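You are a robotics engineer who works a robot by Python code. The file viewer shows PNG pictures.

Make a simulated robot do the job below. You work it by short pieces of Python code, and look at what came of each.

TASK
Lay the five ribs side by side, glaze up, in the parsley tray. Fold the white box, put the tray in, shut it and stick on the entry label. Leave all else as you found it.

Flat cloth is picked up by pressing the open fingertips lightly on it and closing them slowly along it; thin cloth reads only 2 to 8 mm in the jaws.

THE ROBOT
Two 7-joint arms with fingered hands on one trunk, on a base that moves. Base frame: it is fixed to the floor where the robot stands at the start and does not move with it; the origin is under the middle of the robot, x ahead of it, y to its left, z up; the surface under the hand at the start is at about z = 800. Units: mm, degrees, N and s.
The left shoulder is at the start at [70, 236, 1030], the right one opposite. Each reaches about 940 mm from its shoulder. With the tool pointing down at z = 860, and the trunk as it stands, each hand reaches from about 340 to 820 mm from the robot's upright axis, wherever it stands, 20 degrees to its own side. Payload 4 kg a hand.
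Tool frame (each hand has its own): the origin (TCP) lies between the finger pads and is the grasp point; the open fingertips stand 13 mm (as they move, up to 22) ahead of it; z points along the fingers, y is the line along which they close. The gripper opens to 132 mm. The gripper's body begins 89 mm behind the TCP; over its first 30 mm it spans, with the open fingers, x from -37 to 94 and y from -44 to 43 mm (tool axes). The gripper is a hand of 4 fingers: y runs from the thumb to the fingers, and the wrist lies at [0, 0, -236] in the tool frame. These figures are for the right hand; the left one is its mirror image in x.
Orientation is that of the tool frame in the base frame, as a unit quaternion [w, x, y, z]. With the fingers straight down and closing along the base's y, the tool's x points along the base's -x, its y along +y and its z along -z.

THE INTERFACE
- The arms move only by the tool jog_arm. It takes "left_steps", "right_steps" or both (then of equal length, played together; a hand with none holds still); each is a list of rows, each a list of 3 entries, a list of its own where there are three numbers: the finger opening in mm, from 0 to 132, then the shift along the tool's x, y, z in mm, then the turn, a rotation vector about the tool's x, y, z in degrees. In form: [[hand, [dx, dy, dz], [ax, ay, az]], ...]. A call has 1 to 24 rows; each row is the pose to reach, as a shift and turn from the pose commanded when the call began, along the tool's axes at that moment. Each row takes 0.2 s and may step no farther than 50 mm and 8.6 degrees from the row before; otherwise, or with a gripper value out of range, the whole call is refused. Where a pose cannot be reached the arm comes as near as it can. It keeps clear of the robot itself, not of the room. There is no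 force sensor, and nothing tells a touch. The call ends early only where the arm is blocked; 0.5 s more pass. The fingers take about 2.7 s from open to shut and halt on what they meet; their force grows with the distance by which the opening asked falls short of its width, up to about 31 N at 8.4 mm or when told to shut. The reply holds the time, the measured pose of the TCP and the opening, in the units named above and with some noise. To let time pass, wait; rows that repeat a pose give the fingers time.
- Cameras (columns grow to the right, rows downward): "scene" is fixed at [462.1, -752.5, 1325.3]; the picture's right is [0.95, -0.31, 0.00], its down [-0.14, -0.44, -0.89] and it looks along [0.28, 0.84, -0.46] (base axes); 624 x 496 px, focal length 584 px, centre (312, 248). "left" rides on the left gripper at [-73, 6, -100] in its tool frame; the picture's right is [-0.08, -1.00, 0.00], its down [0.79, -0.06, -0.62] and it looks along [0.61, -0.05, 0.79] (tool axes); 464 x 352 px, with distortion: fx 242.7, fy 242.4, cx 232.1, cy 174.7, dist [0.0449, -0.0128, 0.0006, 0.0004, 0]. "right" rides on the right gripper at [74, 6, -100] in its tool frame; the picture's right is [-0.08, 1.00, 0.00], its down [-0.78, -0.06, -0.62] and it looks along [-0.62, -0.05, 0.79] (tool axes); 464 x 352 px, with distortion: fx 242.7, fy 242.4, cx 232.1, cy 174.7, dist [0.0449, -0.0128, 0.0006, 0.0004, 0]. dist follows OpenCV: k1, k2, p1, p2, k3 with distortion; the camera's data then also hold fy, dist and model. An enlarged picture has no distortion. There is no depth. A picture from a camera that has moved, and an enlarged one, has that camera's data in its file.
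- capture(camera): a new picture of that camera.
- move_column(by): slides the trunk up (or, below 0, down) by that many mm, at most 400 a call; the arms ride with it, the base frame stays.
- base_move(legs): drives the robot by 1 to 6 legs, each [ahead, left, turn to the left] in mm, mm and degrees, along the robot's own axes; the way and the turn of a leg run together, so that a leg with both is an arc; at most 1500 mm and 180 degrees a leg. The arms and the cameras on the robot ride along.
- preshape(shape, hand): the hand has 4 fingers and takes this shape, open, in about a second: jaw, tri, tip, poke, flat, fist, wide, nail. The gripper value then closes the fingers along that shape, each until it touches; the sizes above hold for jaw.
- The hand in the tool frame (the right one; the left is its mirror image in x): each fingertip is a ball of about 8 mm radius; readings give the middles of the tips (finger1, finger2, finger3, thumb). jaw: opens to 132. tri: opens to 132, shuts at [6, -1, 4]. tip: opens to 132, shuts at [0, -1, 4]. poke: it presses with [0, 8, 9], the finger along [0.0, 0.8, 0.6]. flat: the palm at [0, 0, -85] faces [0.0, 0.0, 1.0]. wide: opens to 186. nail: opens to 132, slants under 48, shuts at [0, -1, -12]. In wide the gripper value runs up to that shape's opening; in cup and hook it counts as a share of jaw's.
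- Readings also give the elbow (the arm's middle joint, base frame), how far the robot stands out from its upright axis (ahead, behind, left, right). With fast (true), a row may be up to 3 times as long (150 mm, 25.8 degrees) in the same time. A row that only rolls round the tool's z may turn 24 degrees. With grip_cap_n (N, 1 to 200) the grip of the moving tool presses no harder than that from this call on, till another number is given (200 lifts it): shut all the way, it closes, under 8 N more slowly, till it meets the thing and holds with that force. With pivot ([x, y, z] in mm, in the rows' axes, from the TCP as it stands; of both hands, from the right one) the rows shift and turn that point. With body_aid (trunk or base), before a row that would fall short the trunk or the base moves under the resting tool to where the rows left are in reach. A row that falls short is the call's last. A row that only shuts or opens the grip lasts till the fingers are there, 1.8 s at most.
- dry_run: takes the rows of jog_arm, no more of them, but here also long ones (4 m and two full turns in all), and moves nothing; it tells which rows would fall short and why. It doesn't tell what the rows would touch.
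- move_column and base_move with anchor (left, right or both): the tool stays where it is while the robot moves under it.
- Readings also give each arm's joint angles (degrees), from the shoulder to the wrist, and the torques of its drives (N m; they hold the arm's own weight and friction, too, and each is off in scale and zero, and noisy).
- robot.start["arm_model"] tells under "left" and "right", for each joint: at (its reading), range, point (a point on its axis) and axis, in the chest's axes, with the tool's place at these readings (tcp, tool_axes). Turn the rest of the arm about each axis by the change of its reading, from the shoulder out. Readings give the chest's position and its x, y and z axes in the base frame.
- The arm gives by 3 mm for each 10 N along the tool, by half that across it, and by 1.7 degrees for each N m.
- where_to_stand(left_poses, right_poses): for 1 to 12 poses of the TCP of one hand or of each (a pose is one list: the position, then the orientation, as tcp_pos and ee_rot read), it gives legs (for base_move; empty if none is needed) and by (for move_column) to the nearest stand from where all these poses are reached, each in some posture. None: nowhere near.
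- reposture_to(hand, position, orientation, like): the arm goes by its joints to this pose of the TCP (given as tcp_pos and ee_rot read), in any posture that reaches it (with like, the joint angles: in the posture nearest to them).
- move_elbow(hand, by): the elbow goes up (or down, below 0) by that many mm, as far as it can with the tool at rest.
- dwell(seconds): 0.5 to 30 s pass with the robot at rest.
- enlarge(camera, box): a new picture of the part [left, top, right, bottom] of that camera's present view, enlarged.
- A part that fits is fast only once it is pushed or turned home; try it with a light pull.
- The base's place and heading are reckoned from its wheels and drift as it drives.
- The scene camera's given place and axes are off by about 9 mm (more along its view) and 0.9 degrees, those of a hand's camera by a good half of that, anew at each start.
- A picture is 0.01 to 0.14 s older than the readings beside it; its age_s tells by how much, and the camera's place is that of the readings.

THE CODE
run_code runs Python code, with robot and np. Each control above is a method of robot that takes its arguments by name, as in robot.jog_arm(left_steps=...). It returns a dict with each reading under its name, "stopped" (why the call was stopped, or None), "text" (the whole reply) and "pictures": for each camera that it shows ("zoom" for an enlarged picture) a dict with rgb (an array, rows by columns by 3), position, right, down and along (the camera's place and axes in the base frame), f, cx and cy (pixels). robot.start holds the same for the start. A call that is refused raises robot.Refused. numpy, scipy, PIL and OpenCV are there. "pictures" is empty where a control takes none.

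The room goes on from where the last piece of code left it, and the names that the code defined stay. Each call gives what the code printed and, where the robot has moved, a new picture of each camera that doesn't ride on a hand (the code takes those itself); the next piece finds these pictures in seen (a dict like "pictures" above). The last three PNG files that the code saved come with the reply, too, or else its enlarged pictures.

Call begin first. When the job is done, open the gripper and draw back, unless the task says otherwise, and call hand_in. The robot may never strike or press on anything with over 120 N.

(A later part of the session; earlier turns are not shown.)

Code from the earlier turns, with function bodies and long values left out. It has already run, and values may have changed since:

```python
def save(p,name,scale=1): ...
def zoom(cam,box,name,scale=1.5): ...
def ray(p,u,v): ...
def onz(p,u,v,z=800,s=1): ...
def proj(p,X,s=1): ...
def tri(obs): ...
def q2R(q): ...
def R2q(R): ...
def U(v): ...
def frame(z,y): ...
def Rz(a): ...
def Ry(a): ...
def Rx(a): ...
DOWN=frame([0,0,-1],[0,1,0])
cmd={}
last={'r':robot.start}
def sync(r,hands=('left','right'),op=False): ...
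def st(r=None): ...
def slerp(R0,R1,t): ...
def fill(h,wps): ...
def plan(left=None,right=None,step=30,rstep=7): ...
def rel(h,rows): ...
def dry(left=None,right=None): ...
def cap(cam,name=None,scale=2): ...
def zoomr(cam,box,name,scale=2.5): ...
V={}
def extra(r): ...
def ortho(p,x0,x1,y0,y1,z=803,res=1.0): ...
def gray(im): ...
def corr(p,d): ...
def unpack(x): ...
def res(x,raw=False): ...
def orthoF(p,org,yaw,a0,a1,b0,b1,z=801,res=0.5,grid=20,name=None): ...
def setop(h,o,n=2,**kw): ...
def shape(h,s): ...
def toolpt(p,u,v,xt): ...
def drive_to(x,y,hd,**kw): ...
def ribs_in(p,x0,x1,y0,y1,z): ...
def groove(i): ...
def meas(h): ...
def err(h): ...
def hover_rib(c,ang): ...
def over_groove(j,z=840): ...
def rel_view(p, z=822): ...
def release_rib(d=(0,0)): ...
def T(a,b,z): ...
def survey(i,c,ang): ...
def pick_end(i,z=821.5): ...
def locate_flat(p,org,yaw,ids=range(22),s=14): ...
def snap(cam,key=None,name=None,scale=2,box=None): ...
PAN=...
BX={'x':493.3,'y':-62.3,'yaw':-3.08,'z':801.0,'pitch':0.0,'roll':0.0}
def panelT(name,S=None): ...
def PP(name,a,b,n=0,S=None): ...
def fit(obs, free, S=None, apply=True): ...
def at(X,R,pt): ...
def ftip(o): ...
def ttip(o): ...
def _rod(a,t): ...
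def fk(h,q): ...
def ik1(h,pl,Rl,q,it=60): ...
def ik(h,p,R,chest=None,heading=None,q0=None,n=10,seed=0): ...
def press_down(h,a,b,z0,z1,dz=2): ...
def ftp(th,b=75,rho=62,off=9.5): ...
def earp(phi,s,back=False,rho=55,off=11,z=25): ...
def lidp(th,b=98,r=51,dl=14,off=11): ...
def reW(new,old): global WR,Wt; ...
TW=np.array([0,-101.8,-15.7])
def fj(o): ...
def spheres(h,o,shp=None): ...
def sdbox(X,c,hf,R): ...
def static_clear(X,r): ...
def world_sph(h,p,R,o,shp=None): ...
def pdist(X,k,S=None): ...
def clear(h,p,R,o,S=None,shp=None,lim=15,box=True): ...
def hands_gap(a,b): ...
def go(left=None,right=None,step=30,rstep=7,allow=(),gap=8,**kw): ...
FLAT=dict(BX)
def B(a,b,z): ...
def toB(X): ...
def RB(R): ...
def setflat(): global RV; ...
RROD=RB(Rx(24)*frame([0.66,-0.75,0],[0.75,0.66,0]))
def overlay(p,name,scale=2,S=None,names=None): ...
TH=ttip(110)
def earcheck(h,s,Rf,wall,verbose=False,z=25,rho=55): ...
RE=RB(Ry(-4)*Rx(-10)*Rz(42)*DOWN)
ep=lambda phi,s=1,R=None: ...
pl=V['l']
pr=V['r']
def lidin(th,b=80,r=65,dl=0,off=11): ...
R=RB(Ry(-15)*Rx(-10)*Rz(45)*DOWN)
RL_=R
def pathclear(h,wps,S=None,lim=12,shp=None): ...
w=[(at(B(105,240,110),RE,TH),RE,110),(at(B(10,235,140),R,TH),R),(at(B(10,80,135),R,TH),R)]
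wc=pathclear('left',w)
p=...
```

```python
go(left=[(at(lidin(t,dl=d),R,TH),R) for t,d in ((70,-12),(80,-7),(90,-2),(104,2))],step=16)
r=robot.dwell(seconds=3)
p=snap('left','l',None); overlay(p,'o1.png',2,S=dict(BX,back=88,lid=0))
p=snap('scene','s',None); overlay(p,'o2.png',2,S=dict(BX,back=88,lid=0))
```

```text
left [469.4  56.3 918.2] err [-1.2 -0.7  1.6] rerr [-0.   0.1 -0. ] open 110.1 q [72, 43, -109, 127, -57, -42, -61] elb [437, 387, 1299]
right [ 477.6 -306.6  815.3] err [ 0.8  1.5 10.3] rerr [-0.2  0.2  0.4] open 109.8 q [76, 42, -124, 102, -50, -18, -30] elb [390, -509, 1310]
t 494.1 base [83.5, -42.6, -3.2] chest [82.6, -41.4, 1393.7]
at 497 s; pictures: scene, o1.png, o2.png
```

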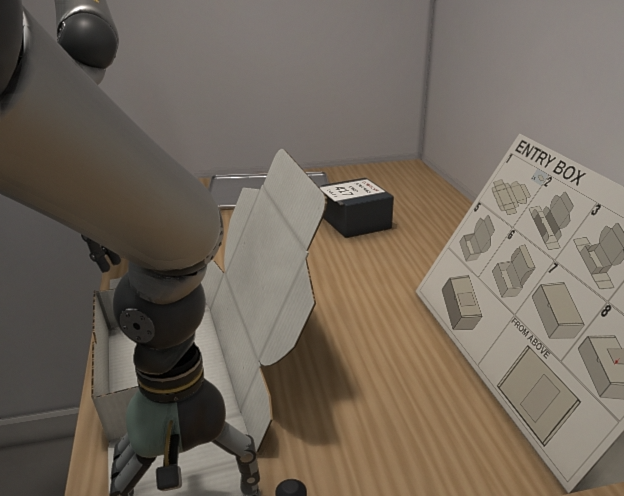

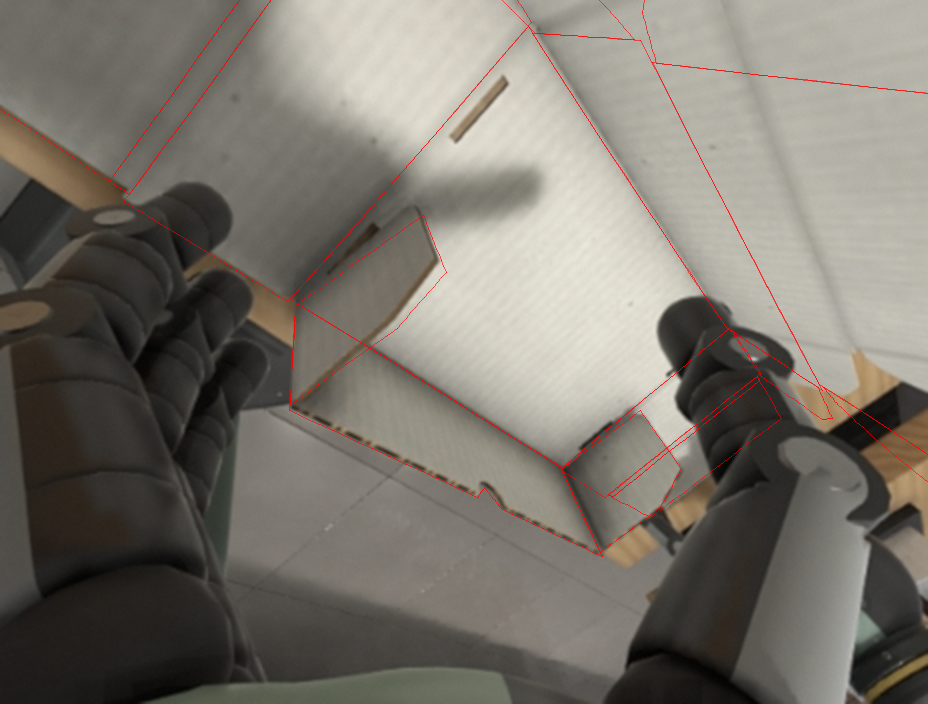

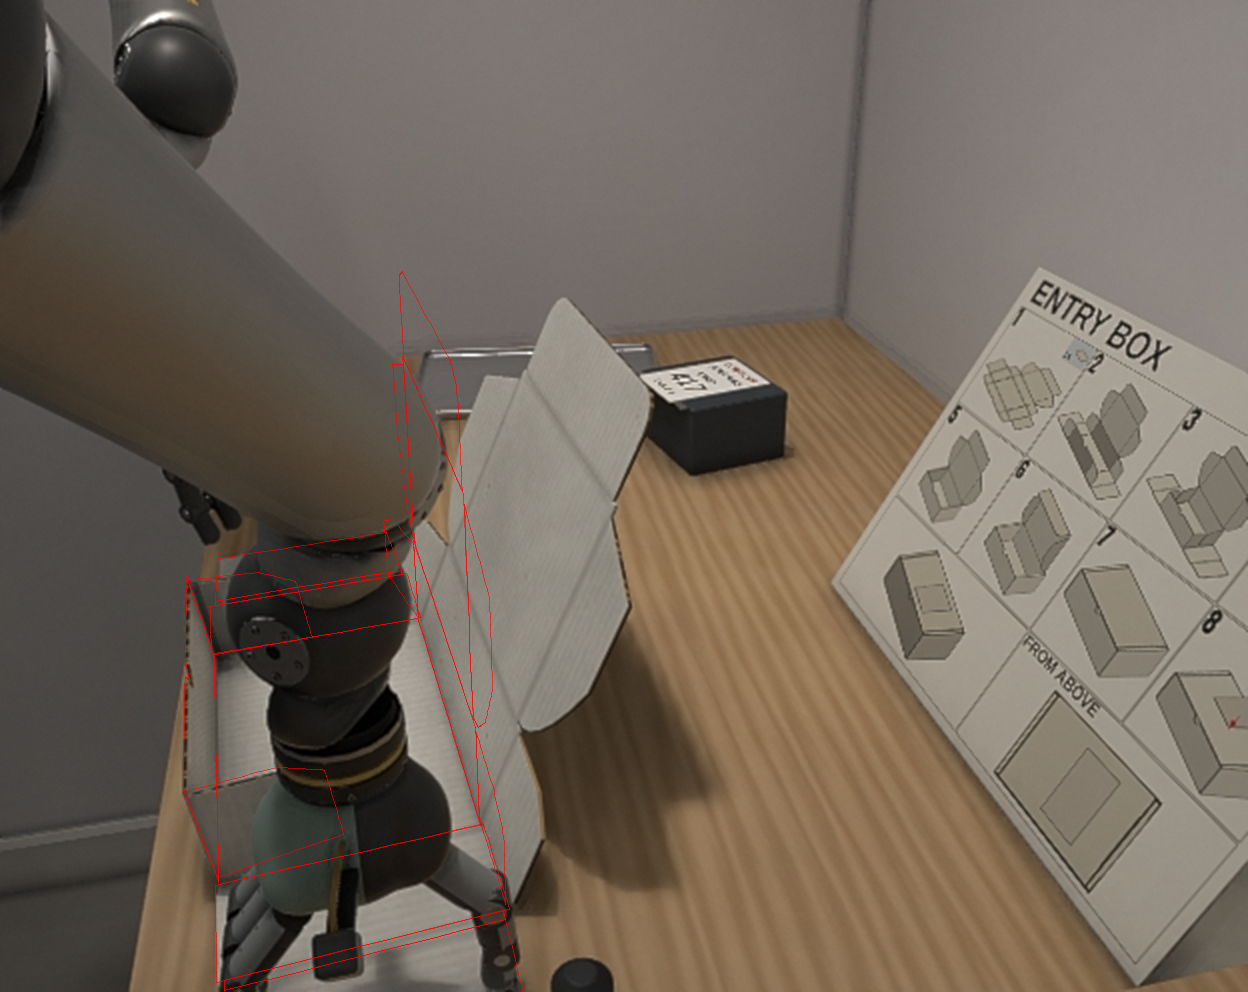

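```python
ps=V['s']
fit([(ps,2,'lid',307,-113,616,502),(ps,2,'lid',307,113,519,378),(ps,2,'back',153,-121,521,731),(ps,2,'flapR',220,-177,594,690),(ps,2,'flapR',278,-177,631,605)],['back','lid'])
print([k for k in last['r'].keys()])
import itertools,time
t0=time.time(); res=[]
q0=np.array([72,43,-109,110,-57,-42,-61.])
for yaw,tx,ty,o in itertools.product((-60,-30,0,30,60,90),(20,35,50,65),(-15,0,15,30),(110,)):
    R=RB(Ry(ty)*Rx(-tx)*Rz(yaw)*DOWN); m=99; wk=None
    for th,dl in ((56,0),(70,4),(90,8),(105,10),(121,10)):
        S=dict(BX,back=max(th,64),lid=dl)
        X,r_,nm=world_sph('left',at(lidp(th,b=95,r=55,dl=dl),R,ttip(o)),R,o,None)
        keep=np.array([n not in('tT','t2') for n in nm]); D=static_clear(X,r_); D.update({k:(pdist(X,k,S)-r_)[keep] for k in PAN})
        for k,d in D.items():
            if d.min()<m: m=d.min(); wk=(k,th)
    if m>2: res.append((round(m),yaw,tx,ty,wk))
print(time.time()-t0, len(res))
out=[]
for m,yaw,tx,ty,wk in sorted(res,reverse=True)[:30]:
    R=RB(Ry(ty)*Rx(-tx)*Rz(yaw)*DOWN)
    a=ik('left',at(lidp(56,b=95,r=55,dl=0),R,TH),R,q0=q0,n=1); b=ik('left',at(lidp(121,b=95,r=55,dl=10),R,TH),R,q0=q0,n=1)
    print(m,yaw,tx,ty,wk,[x[:2] for x in a],[x[:2] for x in b])
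```

```text
{'back': 64.3, 'lid': 1.4} res [-0.2  1.   2.4 -4.3  1.4 -1.8 -1.7  0.4 -0.  -1.1]
['stopped', 'text', 'time', 'left_tcp_pos', 'left_ee_rot', 'left_opening', 'left_shape', 'left_fingertips', 'left_joint angles', 'left_joint torques', 'left_elbow', 'right_tcp_pos', 'right_ee_rot', 'right_opening', 'right_shape', 'right_fingertips', 'right_joint angles', 'right_joint torques', 'right_elbow', "left joints allow a turn about the tool's z of", 'trunk travel left (down, up)', 'robot x, y, heading', 'stands out', 'chest position', 'chest axes', 'pictures']
2.975242853164673 2
6 -60 20 30 ('lid', 70) [] [([88, 20, -141, 76, -31, 44, -167], 5)]
3 -60 35 30 ('table', 56) [] [([83, 29, -139, 77, -18, 46, -166], 6)]
at 497 s; pictures: none, as the robot has not moved
```

```python
def jpath(h,q1,q2,o=132,shp='jaw',n=15):
    r=last['r']; C=Rz(r['robot x, y, heading'][2]); ch=np.array(r['chest position']); worst={}
    for t in np.linspace(0,1,n):
        q=np.array(q1)*(1-t)+np.array(q2)*t; f=fk(h,q); p=C.apply(f[0])+ch; R_=C*Rotation.from_matrix(f[1]) if not hasattr(f[1],'apply') else C*f[1]
        for k,(d,nm) in clear(h,p,R_,o,shp=shp,lim=150).items():
            if d<worst.get(k,(999,))[0]: worst[k]=(d,nm,round(t,2))
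    return dict(sorted(worst.items(),key=lambda x:x[1][0])[:5])
from scipy.spatial.transform import Rotation
print(jpath('left',[91,65,-110,92,-63,7,-115],[13,51,-1,64,-65,30,89]))
```

```text
{'flapL': (74, 'fT', np.float64(0.43)), 'tuck': (109, 'fT', np.float64(0.5)), 'lid': (116, 'fT', np.float64(0.43)), 'wallL': (120, 'wrist', np.float64(1.0)), 'tray': (128, 'fT', np.float64(0.0))}
at 497 s; pictures: none, as the robot has not moved
```

```python
w=[(at(B(10,235,140),RL_,TH),RL_),((620,330,980),RE,132)]
wc=pathclear('left',w)
assert not wc
go(left=w)
RROD=RB(Rotation.from_matrix((Rz(6.7)*RROD).as_matrix())) if 'RRODb' not in globals() else RB(RRODb)
RRODb=Rz(-FLAT['yaw'])*RROD if isinstance(FLAT,dict) else None
print(FLAT, np.round(RROD.as_matrix(),2))
tp=(680,340,1020); sol=ik('left',tp,RROD,q0=[13,51,-1,64,-65,30,89],n=1); print(sol)
print(jpath('left',last['r']['left_joint angles'],sol[0][0]))
```

```text
path 26 {}
left [621.3 330.4 981.4] err [1.3 0.4 1.4] rerr [-0.2  0.   0.4] open 131.8 q [86, 66, -103, 91, -65, 6, -115] elb [350, 480, 1377]
right [ 477.7 -306.6  815.3] err [ 0.9  1.5 10.3] rerr [-0.2  0.1  0.4] open 109.8 q [76, 41, -124, 101, -49, -18, -31] elb [391, -505, 1312]
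t 500.5 base [83.5, -42.6, -3.2] chest [82.9, -40.6, 1395.3]
{'x': 479.3, 'y': -68.7, 'yaw': -0.8, 'z': 801.5, 'pitch': 0.0, 'roll': 0.0, 'front': 85.4, 'back': 0.0, 'lid': 0.0, 'tuck': 0.0, 'fearL': 100.2, 'bearL': 0.0, 'sideL': 0.0, 'spineL': 0.0, 'innerL': 0.0, 'flapL': 0.0, 'fearR': 93.2, 'bearR': 0.0, 'sideR': 0.0, 'spineR': 0.0, 'innerR': 0.0, 'flapR': 0.0} [[ 0.01  0.76  0.65]
 [ 0.41  0.59 -0.69]
 [-0.91  0.27 -0.31]]
[([-3, 62, -9, 82, -31, 35, 114], 53, [203, 494, 1230])]
{'flapL': (54, 'fT', np.float64(0.43)), 'lid': (104, 'fT', np.float64(0.5)), 'tuck': (107, 'fT', np.float64(0.5)), 'tray': (120, 'fT', np.float64(0.07)), 'table': (122, 'tT', np.float64(0.64))}
at 501 s; pictures: scene
```

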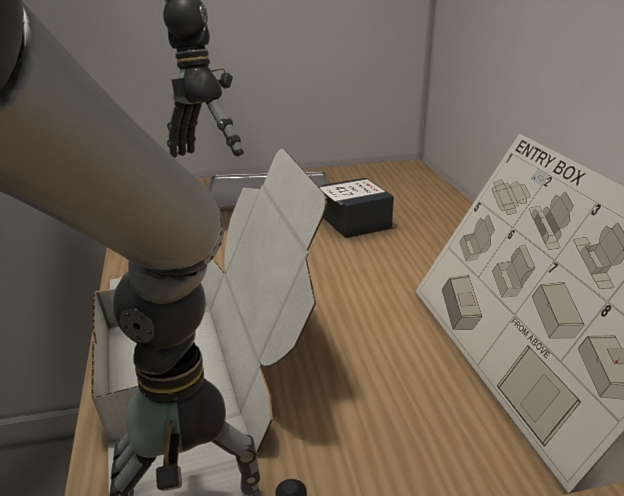

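```python
rng=np.random.default_rng(0); res=[]; t0=time.time()
Rs=Rotation.random(6000,random_state=1); cnt=0
for Rr in Rs:
    z=Rr.apply([0,0,1]); 
    if z[2]>-0.25 or z[0]<-0.3 or z[1]>0.1: continue
    td=Rr.apply([0,-0.65,0.75])
    if td[1]>-0.6: continue
    cnt+=1; m=99
    for th,dl in ((56,0),(90,6),(121,8)):
        S=dict(BX,back=max(th,64),lid=dl)
        X,r_,nm=world_sph('left',at(lidp(th,b=95,r=52,dl=dl),Rr,TW),Rr,186,'wide')
        keep=np.array([n not in('tT',) for n in nm]); D=static_clear(X,r_); D.update({k:(pdist(X,k,S)-r_)[keep] for k in ('lid','flapL','bearL','tuck','back','innerL')})
        m=min(m,min(d.min() for d in D.values()))
        if m<0: break
    if m>=0: res.append((m,Rr))
print(cnt,len(res),time.time()-t0)
q0=np.array([72,43,-109,100,-57,-20,-110.])
for m,Rr in sorted(res,key=lambda x:-x[0])[:25]:
    a=ik('left',at(lidp(56,b=95,r=52,dl=0),Rr,TW),Rr,q0=q0,n=1); b=ik('left',at(lidp(121,b=95,r=52,dl=10),Rr,TW),Rr,q0=q0,n=1)
    print(round(m),np.round(Rr.apply([0,0,1]),2),np.round(Rr.apply([0,1,0]),2),[x[:2] for x in a],[x[:2] for x in b])
```

```text
263 36 1.1011626720428467
6 [-0.14 -0.59 -0.8 ] [ 0.9   0.26 -0.35] [([72, 12, -147, 31, 9, 57, -165], 0)] []
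6 [-0.11 -0.85 -0.52] [ 0.99 -0.04 -0.14] [] []
6 [ 0.03 -0.75 -0.66] [ 1.    0.06 -0.03] [] []
5 [-0.05 -0.79 -0.61] [ 0.97  0.1  -0.21] [([59, 11, -132, 14, 25, 66, -172], 0)] []
5 [-0.02 -0.79 -0.62] [ 0.96  0.15 -0.22] [([62, 14, -140, 21, 34, 58, -162], 7)] []
5 [ 0.08 -0.87 -0.48] [0.99 0.02 0.12] [([57, 13, -142, 12, 57, 51, -163], 5)] []
5 [ 0.07 -0.93 -0.35] [1.   0.06 0.04] [] []
5 [ 0.15 -0.78 -0.6 ] [0.98 0.18 0.  ] [] []
4 [ 0.   -0.82 -0.57] [ 0.93  0.21 -0.29] [([58, 15, -132, 18, 30, 61, -163], 9)] []
4 [ 0.02 -0.86 -0.52] [ 0.95  0.18 -0.26] [([56, 13, -123, 14, 25, 66, -172], 0)] []
4 [ 0.2  -0.63 -0.75] [0.96 0.28 0.02] [] []
4 [ 0.22 -0.88 -0.43] [0.95 0.09 0.29] [] []
4 [-0.03 -0.41 -0.91] [ 0.69  0.65 -0.32] [([82, 21, -137, 58, -21, 33, -164], 8)] [([85, 40, -131, 95, -27, 7, -167], 5)]
4 [ 0.05 -0.89 -0.45] [ 0.94  0.19 -0.28] [] []
4 [ 0.15 -0.8  -0.58] [ 0.9   0.35 -0.25] [([69, 25, -140, 46, 29, 38, -165], 7)] []
4 [ 0.28 -0.75 -0.6 ] [0.95 0.31 0.06] [] []
3 [ 0.31 -0.81 -0.5 ] [0.95 0.21 0.25] [] []
3 [ 0.31 -0.59 -0.75] [0.93 0.34 0.12] [] []
3 [ 0.3  -0.83 -0.47] [0.95 0.32 0.02] [] []
3 [ 0.24 -0.57 -0.79] [ 0.84  0.53 -0.13] [([84, 29, -142, 71, 3, 17, -172], 0)] []
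2 [ 0.2  -0.46 -0.87] [ 0.71  0.68 -0.19] [([84, 31, -136, 74, -12, 13, -166], 6)] [([85, 46, -135, 105, -13, -8, -172], 0)]
2 [-0.01 -0.16 -0.99] [ 0.55  0.82 -0.14] [([85, 21, -130, 66, -43, 18, -158], 14)] [([82, 39, -119, 101, -50, -7, -152], 20)]
2 [ 0.42 -0.82 -0.38] [0.89 0.45 0.03] [] []
2 [ 0.43 -0.82 -0.37] [0.9  0.44 0.08] [] []
2 [ 0.46 -0.81 -0.36] [ 0.87  0.49 -0.01] [] []
at 501 s; pictures: none, as the robot has not moved
```

```python
for zz,yy in (((-0.01,-0.16,-0.99),(0.55,0.82,-0.14)),((0.05,-0.25,-0.97),(0.55,0.82,-0.14)),((0.05,-0.3,-0.95),(0.6,0.8,-0.2))):
    Rr=frame(zz,yy); print(zz)
    for th,dl in ((50,0),(64,0),(90,6),(121,8)):
        S=dict(BX,back=max(th,64),lid=dl); p_=at(lidp(th,b=98,r=52,dl=dl),Rr,TW)
        print('  ',th,clear('left',p_,Rr,186,S=S,shp='wide',lim=20),[x[:2] for x in ik('left',p_,Rr,q0=q0,n=1)])
```

```text
(-0.01, -0.16, -0.99)
   50 {'flapL': (13, 'body')} [([84, 19, -131, 61, -41, 20, -159], 13)]
   64 {'lid': (0, 't2'), 'flapL': (-9, 'body')} [([87, 24, -128, 72, -44, 14, -158], 14)]
   90 {'lid': (0, 'tT'), 'flapL': (5, 't2')} [([87, 33, -123, 89, -48, 4, -155], 17)]
   121 {'lid': (-1, 'tT'), 'flapL': (7, 't2')} [([82, 40, -119, 101, -50, -7, -152], 20)]
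(0.05, -0.25, -0.97)
   50 {'flapL': (12, 'body')} [([83, 24, -130, 66, -35, 17, -159], 13)]
   64 {'lid': (0, 't2'), 'flapL': (-9, 'body')} [([86, 29, -127, 76, -37, 12, -158], 14)]
   90 {'lid': (0, 'tT'), 'flapL': (5, 't2')} [([86, 38, -122, 92, -42, 1, -157], 15)]
   121 {'lid': (-1, 'tT'), 'flapL': (6, 't2')} [([81, 44, -119, 103, -43, -9, -157], 15)]
(0.05, -0.3, -0.95)
   50 {'flapL': (17, 'body')} [([83, 24, -132, 65, -30, 20, -161], 11)]
   64 {'lid': (0, 't2'), 'flapL': (-6, 'body')} [([85, 29, -129, 74, -33, 15, -160], 12)]
   90 {'lid': (0, 'tT'), 'flapL': (5, 't2')} [([86, 38, -125, 91, -37, 4, -160], 12)]
   121 {'lid': (-1, 'tT'), 'flapL': (6, 't2')} [([81, 44, -122, 102, -37, -6, -160], 12)]
at 501 s; pictures: none, as the robot has not moved
```

```python
for zz,yy in (((-0.12,-0.25,-0.96),(0.55,0.82,-0.25)),((-0.05,-0.35,-0.93),(0.5,0.82,-0.3)),((-0.1,-0.3,-0.95),(0.4,0.9,-0.3))):
    Rr=frame(zz,yy); print(zz)
    for th,dl in ((54,0),(64,0),(76,3),(90,6),(121,8)):
        S=dict(BX,back=max(th,64),lid=dl); p_=at(lidp(th,b=104,r=52,dl=dl),Rr,TW)
        print('  ',th,clear('left',p_,Rr,186,S=S,shp='wide',lim=20),[x[:2] for x in ik('left',p_,Rr,q0=q0,n=1)])
```

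```text
(-0.12, -0.25, -0.96)
   54 {} [([82, 18, -135, 54, -38, 33, -160], 12)]
   64 {'lid': (0, 'tT'), 'flapL': (1, 't2')} [([85, 22, -132, 63, -40, 28, -159], 13)]
   76 {'lid': (0, 'tT'), 'flapL': (2, 't2')} [([86, 27, -129, 72, -42, 23, -159], 13)]
   90 {'lid': (0, 'tT'), 'flapL': (3, 'tT')} [([87, 32, -126, 82, -44, 16, -158], 14)]
   121 {'lid': (-1, 'tT'), 'flapL': (3, 'tT')} [([82, 39, -122, 94, -45, 5, -157], 15)]
(-0.05, -0.35, -0.93)
   54 {'table': (16, 'fT')} [([81, 25, -131, 61, -32, 28, -158], 14)]
   64 {'lid': (0, 'tT'), 'flapL': (0, 't2')} [([83, 29, -129, 68, -34, 24, -158], 14)]
   76 {'lid': (0, 'tT'), 'flapL': (2, 't2')} [([84, 33, -126, 77, -36, 19, -158], 14)]
   90 {'lid': (0, 'tT'), 'flapL': (3, 't2')} [([84, 38, -124, 86, -38, 13, -157], 15)]
   121 {'lid': (-1, 'tT'), 'flapL': (3, 'tT')} [([79, 45, -120, 98, -38, 3, -158], 14)]
(-0.1, -0.3, -0.95)
   54 {'flapL': (17, 'body')} [([80, 24, -128, 60, -39, 28, -154], 18)]
   64 {'lid': (0, 't2'), 'flapL': (0, 't2')} [([82, 28, -126, 68, -41, 23, -154], 18)]
   76 {'lid': (0, 'tT'), 'flapL': (1, 't2')} [([83, 33, -123, 77, -43, 18, -153], 19)]
   90 {'lid': (0, 'tT'), 'flapL': (2, 't2')} [([83, 38, -120, 85, -45, 12, -152], 20)]
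   121 {'lid': (-1, 'tT'), 'flapL': (3, 'tT')} [([77, 45, -116, 97, -45, 2, -151], 21)]
at 501 s; pictures: none, as the robot has not moved
```

```python
Rr=frame((-0.1,-0.3,-0.95),(0.4,0.9,-0.3))
shape('left','wide')
lp=lambda th,dl=6,b=103:(at(lidp(th,b=b,r=52,dl=dl),Rr,TW),Rr,186)
w=[(lp(50,0,230)[0]+[0,0,40],Rr,186),lp(50,0,200),lp(52,0,103)]
wc=pathclear('left',w,lim=6); assert not wc
go(left=w)
go(left=[lp(t,d) for t,d in ((64,2),(74,5),(84,6),(94,7),(104,8),(112,8),(118,8),(121,8))],step=14)
p=snap('scene','s',None); overlay(p,'o2.png',2,S=dict(BX,back=121,lid=8))
```

```text
path 21 {}
left [682.6 114.2 846.7] err [-1.1 -1.4  0.1] rerr [ 0.   0.1 -0. ] open 185.4 q [76, 26, -117, 57, -48, 23, -162] elb [484, 295, 1308]
right [ 477.8 -306.6  815.2] err [ 1.   1.5 10.2] rerr [-0.2  0.   0.4] open 109.9 q [76, 42, -124, 102, -49, -18, -30] elb [391, -506, 1310]
t 504.8 base [83.5, -42.6, -3.2] chest [84.3, -40.4, 1396.3]
left [536.2 118.7 866.3] err [1.  1.1 1.4] rerr [-0.1  0.3  0.4] open 185.0 q [77, 45, -116, 98, -45, 2, -151] elb [430, 402, 1327]
right [ 477.8 -306.6  815.2] err [ 1.   1.5 10.2] rerr [-0.2  0.1  0.4] open 109.9 q [75, 41, -124, 101, -49, -18, -31] elb [394, -502, 1312]
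t 508.4 base [83.5, -42.6, -3.2] chest [84.4, -40.3, 1399.7]
at 508 s; pictures: scene, o2.png
```

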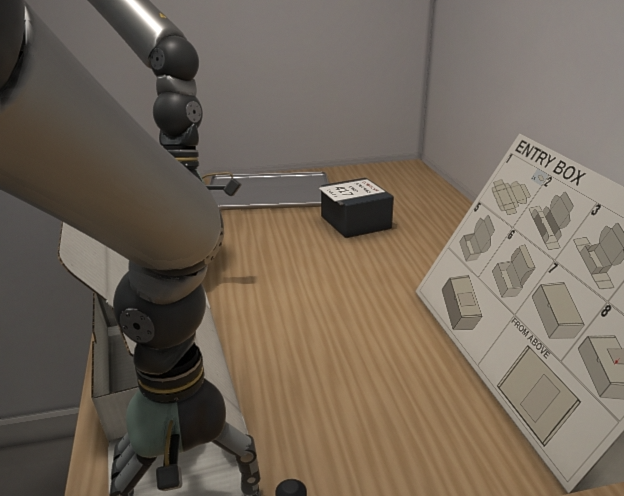

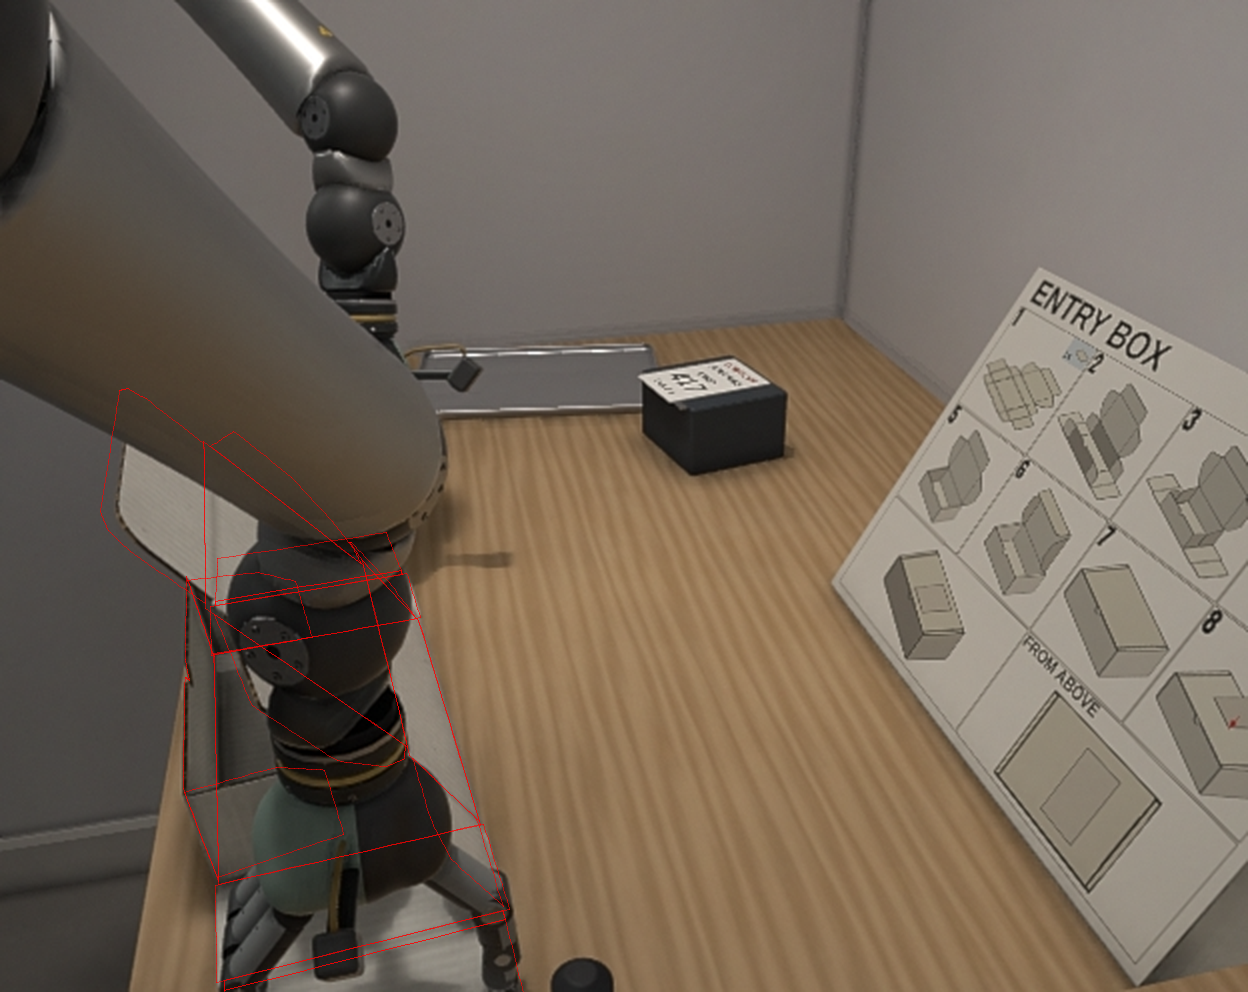

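```python
r=robot.dwell(seconds=1)
go(left=[lp(t,d) for t,d in ((112,6),(102,4),(92,2),(82,0),(72,0))],step=18)
r=robot.dwell(seconds=3)
p=snap('scene','s',None); overlay(p,'o2.png',2,S=dict(BX,back=88,lid=0))
```

```text
left [646.9 115.9 871.3] err [ 0.  -0.2  0.8] rerr [-0.1 -0.  -0. ] open 185.4 q [78, 33, -115, 72, -49, 16, -158] elb [470, 338, 1327]
right [ 477.8 -306.6  815.2] err [ 1.   1.5 10.2] rerr [-0.2  0.1  0.4] open 109.9 q [75, 41, -124, 101, -49, -18, -31] elb [394, -502, 1312]
t 511.9 base [83.5, -42.6, -3.2] chest [84.7, -40.7, 1399.7]
at 515 s; pictures: scene, o2.png
```

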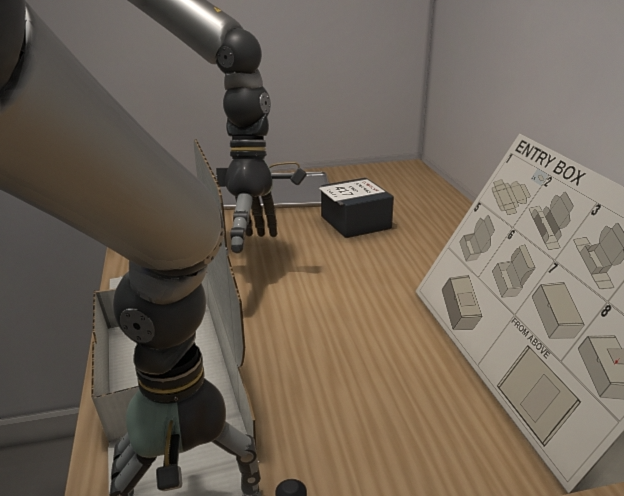

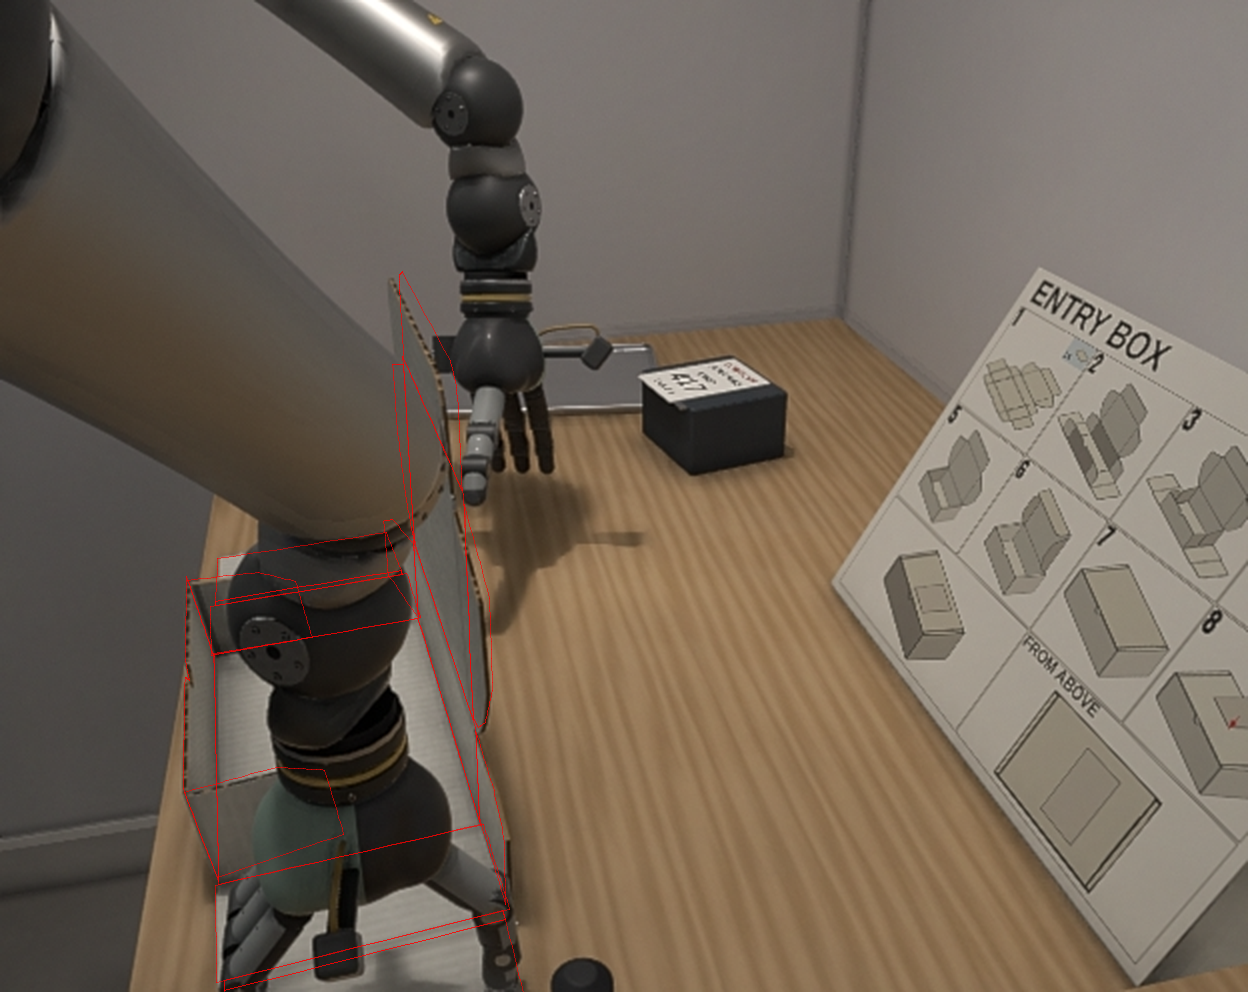

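```python
ps=V['s']
fit([(ps,2,'tuck',376,88,390,278),(ps,2,'back',153,-121,481,730),(ps,2,'flapR',278,-177,482,600)],['back','lid'])
BX.update(bearL=5)
RV=RB(Rz(90)*DOWN)
pc=cmd['right'][0]
w=[(pc+[0,0,40],None,110),(B(-5,-235,100),RV,100),(B(-5,-30,100),RV,100),(B(0,-30,30),RV,104)]
wc=pathclear('right',w,lim=10)
```

```text
{'back': 85.7, 'lid': 5.3} res [-0.5 -2.4 -0.2 -1.5  0.4  0.1]
path 26 {'table': (6, 'fT', 0), 'sideR': (9, 'fT', 0), 'spineR': (5, 'fT', 0), 'innerR': (4, 'fT', 0), 'front': (9, 'f2', 25)}
at 515 s; pictures: none, as the robot has not moved
```

```python
go(right=w,step=35)
p=snap('right','r',None); overlay(p,'o1.png',2)
go(right=[(B(0,-30,16),RV,104),(B(0,-30,6),RV,104)],step=8)
p=snap('right','r',None); overlay(p,'o2.png',2)
def earw(phi,s,z=26,rho=54,y0=0,y1=22):
    yaw=y0+(y1-y0)*np.clip(phi/125,0,1)
    R_=RB(Rz(yaw)*DOWN) if s>0 else RB(Rz(180-yaw)*DOWN)
    return (at(earp(phi,s,True,z=z,rho=rho),R_,TW),R_,186)
for phi in (-15,0,20,45,70,90,110,127):
    S=dict(BX,bearL=max(phi,0)); q=earw(phi,1); print(phi,clear('left',*q,S=S,shp='wide',lim=15),hands_gap(q,cmd['right']))
```

```text
left [646.6 115.  871.3] err [-0.3 -1.1  0.8] rerr [-0.1 -0.  -0. ] open 185.4 q [79, 34, -115, 74, -49, 16, -158] elb [472, 340, 1324]
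right [478.7 -98.2 832.3] err [-0.2  0.5  1.3] rerr [-0.  -0.2 -0.2] open 104.1 q [74, 12, -117, 95, -60, -18, -10] elb [463, -345, 1286]
t 518.5 base [83.5, -42.6, -3.2] chest [86.6, -40.6, 1394.9]
left [645.  115.9 870.1] err [-1.9 -0.2 -0.4] rerr [-0.3 -0.1  0. ] open 185.4 q [79, 34, -115, 73, -49, 16, -158] elb [470, 339, 1324]
right [477.9 -96.2 816.2] err [-1.   2.5  9.2] rerr [ 0.   0.2 -0.2] open 104.4 q [73, 11, -119, 92, -58, -18, -12] elb [461, -338, 1279]
t 519.8 base [83.5, -42.7, -3.2] chest [85.8, -41.2, 1395.2]
-15 {'bearL': (8, 't1')} (175, 'tT', 'body')
0 {'bearL': (-5, 't1')} (172, 'tT', 'body')
20 {'bearL': (-2, 'tT')} (164, 'tT', 'body')
45 {'bearL': (-1, 'tT')} (151, 'tT', 'body')
70 {'bearL': (-1, 'tT')} (133, 't2', 'body')
90 {'bearL': (0, 'tT')} (117, 't2', 'body')
110 {'bearL': (0, 'tT')} (102, 't2', 'body')
127 {'bearL': (1, 'tT'), 'innerL': (14, 'fT')} (90, 't1', 'body')
at 520 s; pictures: scene, o1.png, o2.png
```

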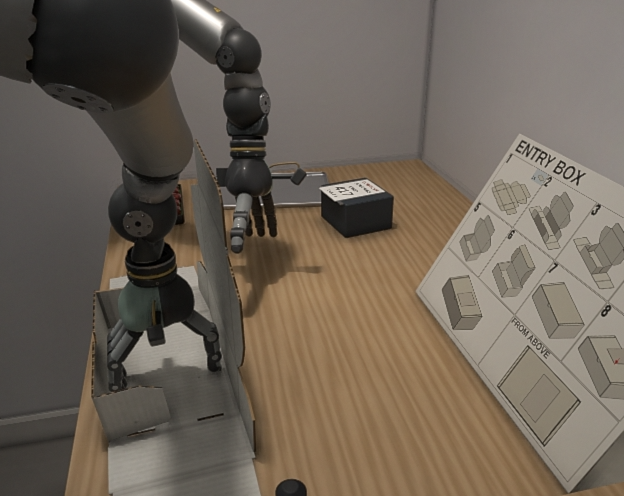

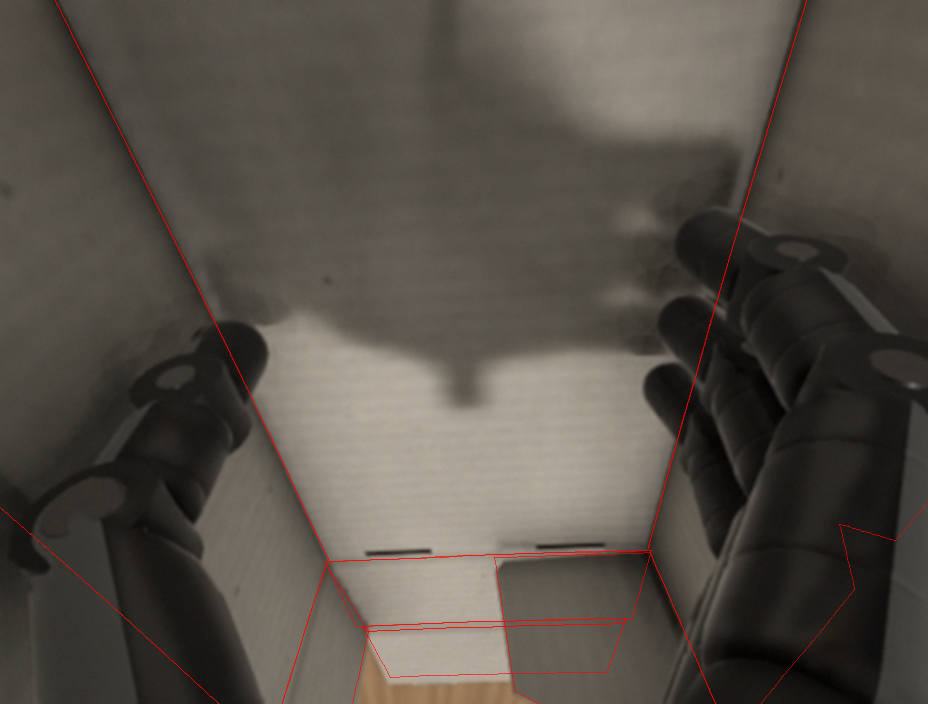

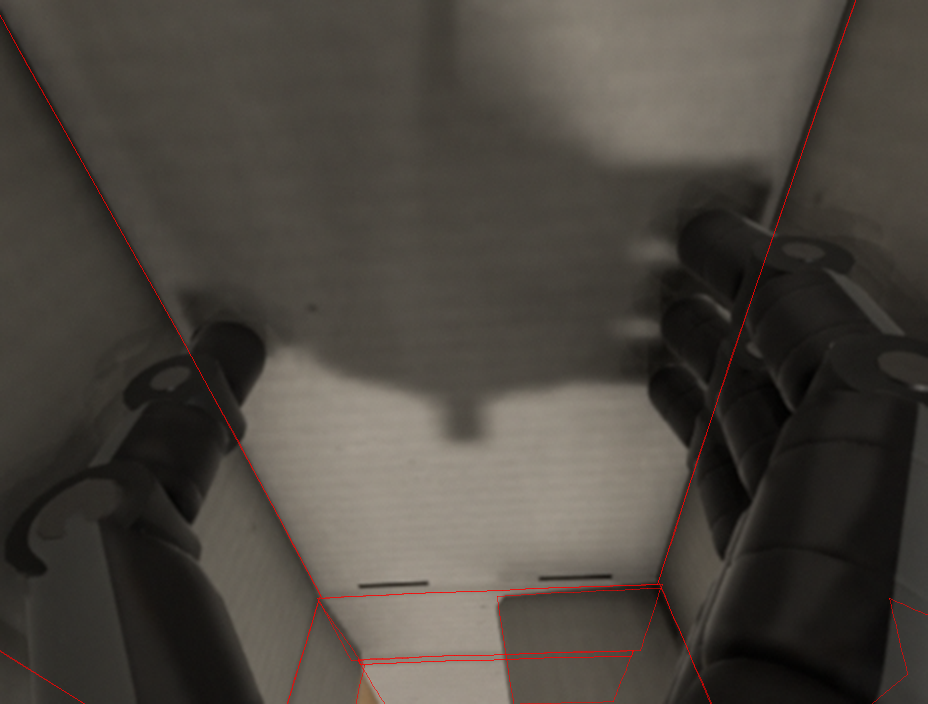

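```python
e0=earw(-22,1)
w=[(at(B(135,190,110),Rr,TW),Rr,186),(e0[0]+[10,10,40],e0[1],186),e0]
wc=pathclear('left',w,lim=6); assert not wc
go(left=w,quiet=True)
go(left=[earw(f,1) for f in (0,15,30,45,60,75,90)],step=14)
p=snap('left','l',None); overlay(p,'o1.png',2,S=dict(BX,bearL=90))
```

```text
path 14 {}
left [477.9 160.1 812.3] err [-1.8 -1.2  1. ] rerr [-0.2  0.1  0. ] open 185.2 q [69, 43, -115, 104, -53, -24, -105] elb [424, 391, 1285]
right [478.  -96.1 816.2] err [-0.9  2.6  9.2] rerr [ 0.1  0.4 -0.1] open 102.3 q [72, 11, -119, 91, -58, -18, -13] elb [461, -340, 1278]
t 525.7 base [83.4, -42.6, -3.2] chest [84.2, -42.0, 1397.6]
at 526 s; pictures: scene, o1.png
```

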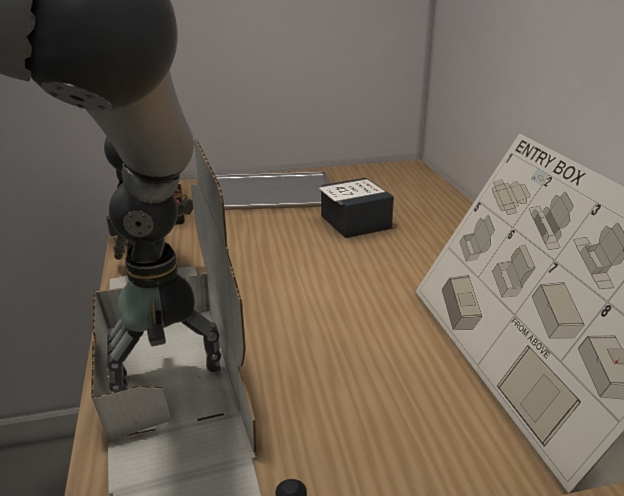

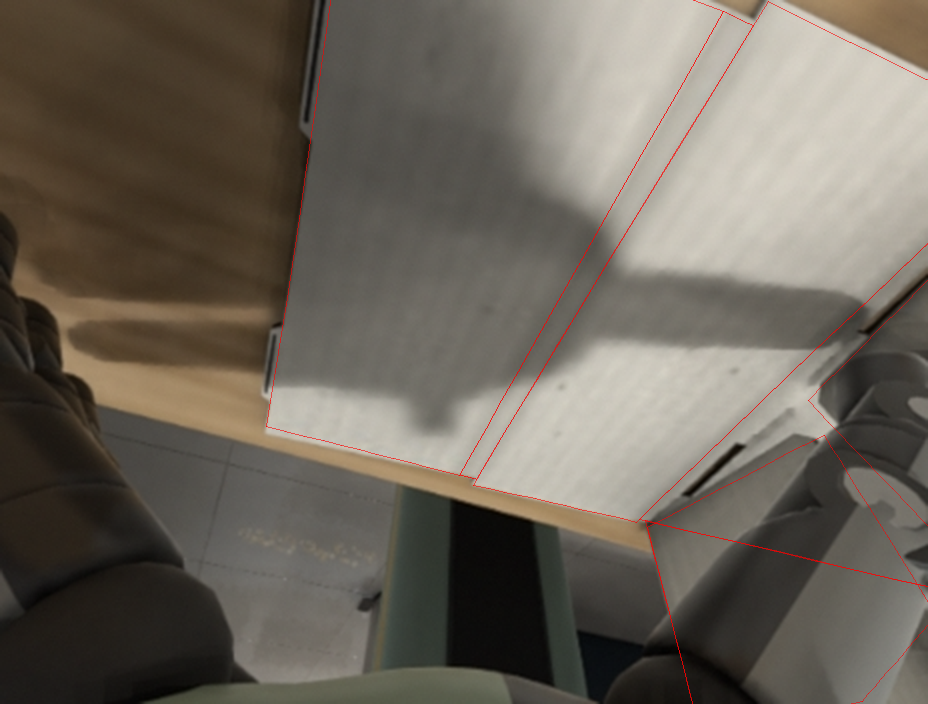

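```python
go(left=[earw(f,1) for f in (102,114,126)],step=12,quiet=True)
r=robot.dwell(seconds=1)
go(left=[earw(f,1) for f in (112,98,84,70)],step=16,quiet=True)
R_=RB(Rz(30)*DOWN)
go(left=[(at(B(25,185,40),R_,TW),R_,186),(at(B(25,195,90),R_,TW),R_,186)])
p=snap('left','l',None); overlay(p,'o1.png',2,S=dict(BX,bearL=88))
```

```text
left [456.4 212.5 877.3] err [-1.  -2.3  2. ] rerr [0.  0.  0.2] open 185.5 q [75, 57, -114, 118, -60, -24, -91] elb [383, 453, 1328]
right [478.8 -97.6 815.8] err [-0.1  1.1  8.8] rerr [-0.2  0.2 -0.1] open 104.5 q [73, 11, -119, 91, -58, -18, -12] elb [461, -337, 1276]
t 531.8 base [83.5, -42.7, -3.2] chest [83.6, -40.6, 1395.5]
at 532 s; pictures: scene, o1.png
```

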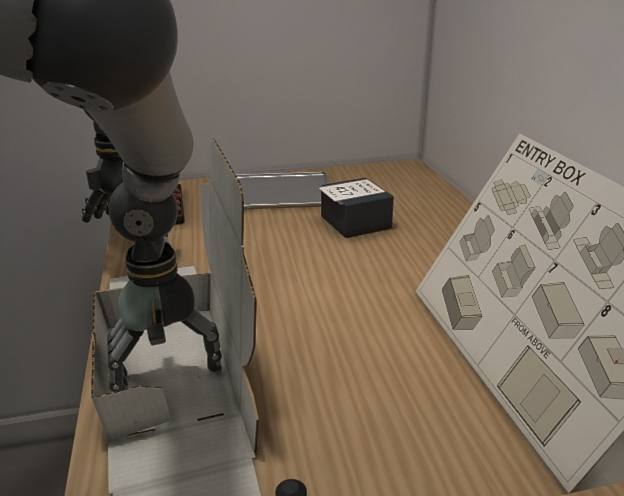

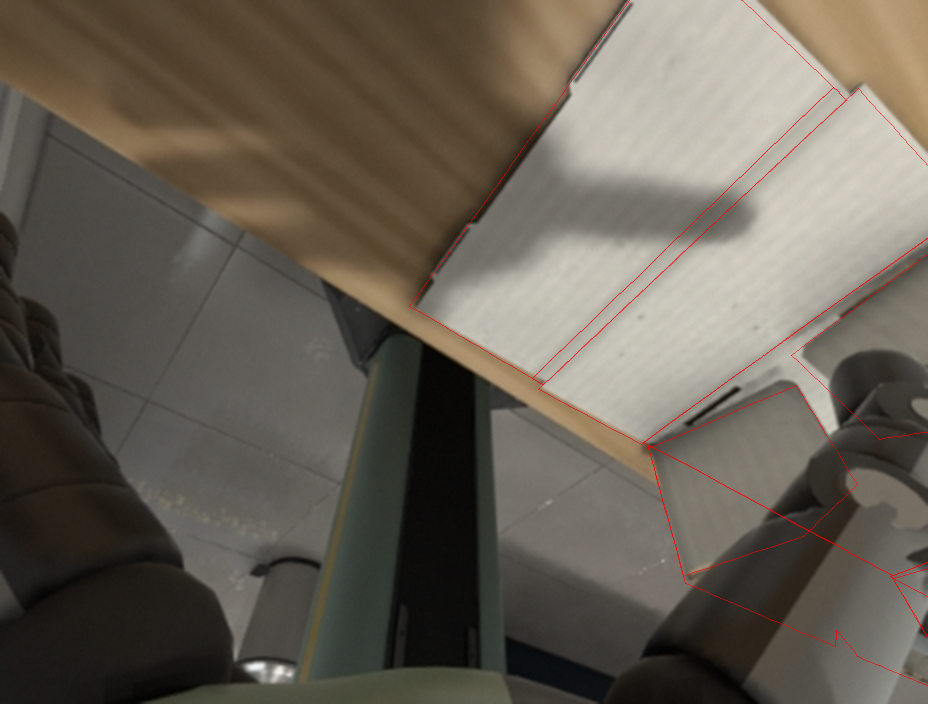

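```python
p=snap('scene','sz',None,box=(70,240,290,460)); BX.update(back=80,bearL=88); overlay(p,'o1.png',2,names=['front','fearL','fearR','bearL','back','bearR','base'])
shape('left','jaw')
fe=lambda phi,s=1,z=42,off=-11,R_=None:(at(earp(phi,s,False,z=z,rho=50,off=off),RV,TH),RV,110)
w=[(at(B(-30,190,110),RV,TH),RV,110),(fe(112)[0]+[0,0,60],RV,110),fe(112)]
wc=pathclear('left',w,lim=8); print([hands_gap(x,cmd['right']) for x in w]); print(ik('left',w[1][0],RV,q0=last['r']['left_joint angles'],n=1))
```

```text
path 20 {}
[(116, 'body', 'wrist'), (48, 't2', 'body'), (52, 'wrist', 'wrist')]
[([84, 17, -123, 125, -63, -24, 16], 19, [504, 249, 1343])]
at 533 s; pictures: scene, o1.png
```

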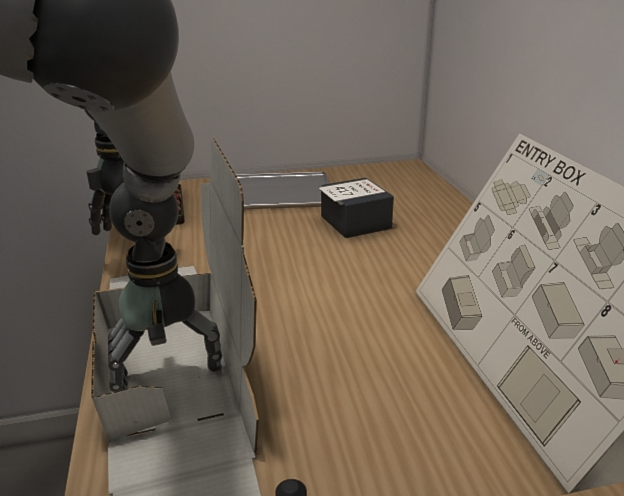

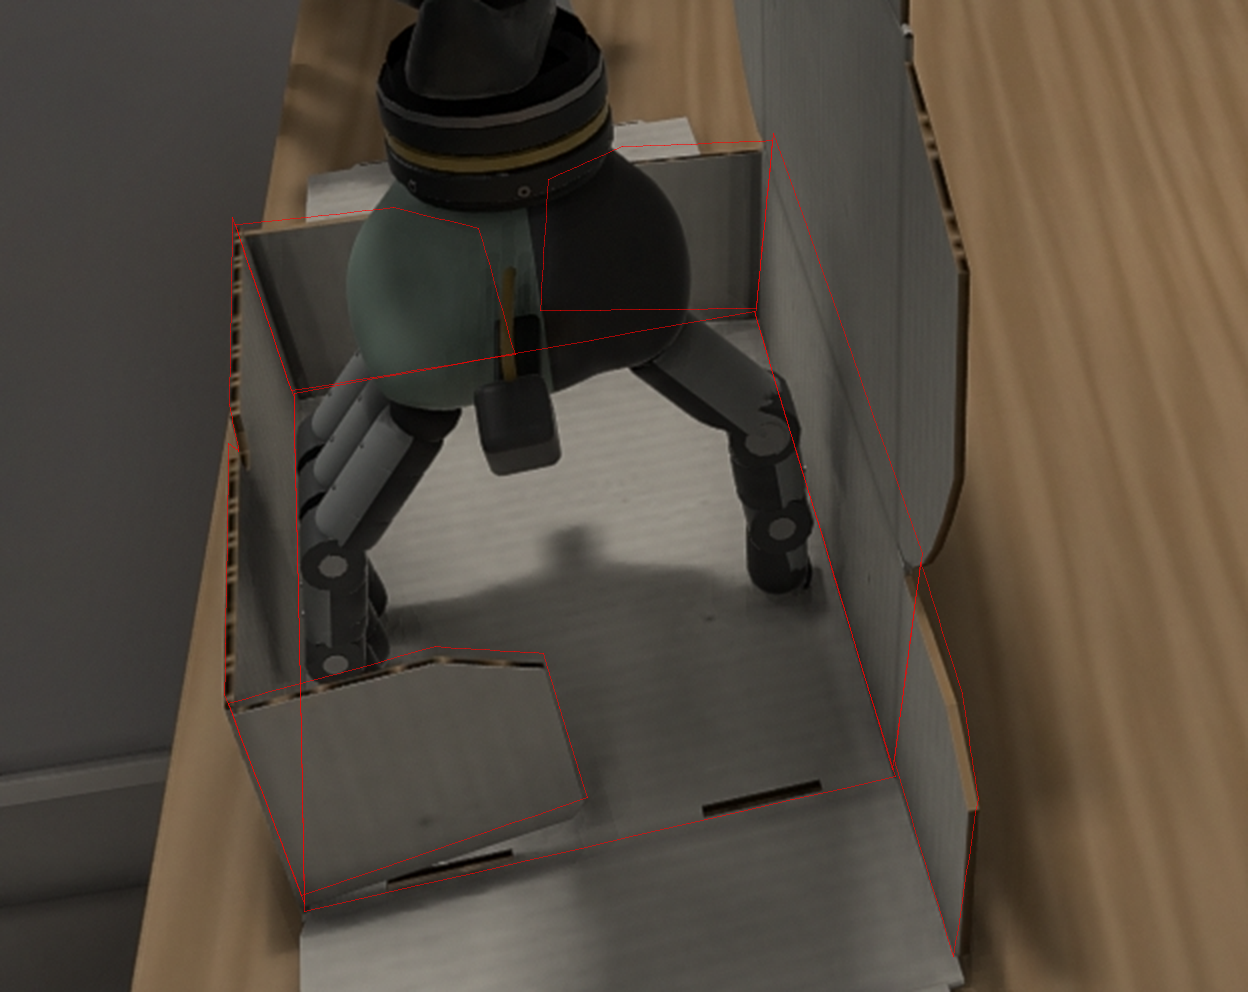

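```python
BX.update(back=82,fearR=91)
go(left=w,quiet=True)
go(left=[fe(100),fe(90),fe(80)],step=8,quiet=True)
r=robot.dwell(seconds=0.5)
go(left=[fe(92),fe(106),(fe(106)[0]+[0,0,60],RV,110)],step=20)
p=snap('left','l',None); overlay(p,'o1.png',2,S=dict(BX,fearL=90))
```

```text
left [383.6  28.3 910.4] err [ 1.4 -1.   3.4] rerr [0.  0.  0.2] open 110.1 q [77, 22, -115, 125, -72, -27, 14] elb [492, 278, 1310]
right [478.4 -97.1 815.7] err [-0.5  1.6  8.7] rerr [ 0.2  0.4 -0.3] open 103.6 q [73, 11, -119, 91, -58, -17, -12] elb [462, -342, 1280]
t 539.5 base [83.5, -42.6, -3.2] chest [83.6, -42.2, 1395.6]
at 540 s; pictures: scene, o1.png
```

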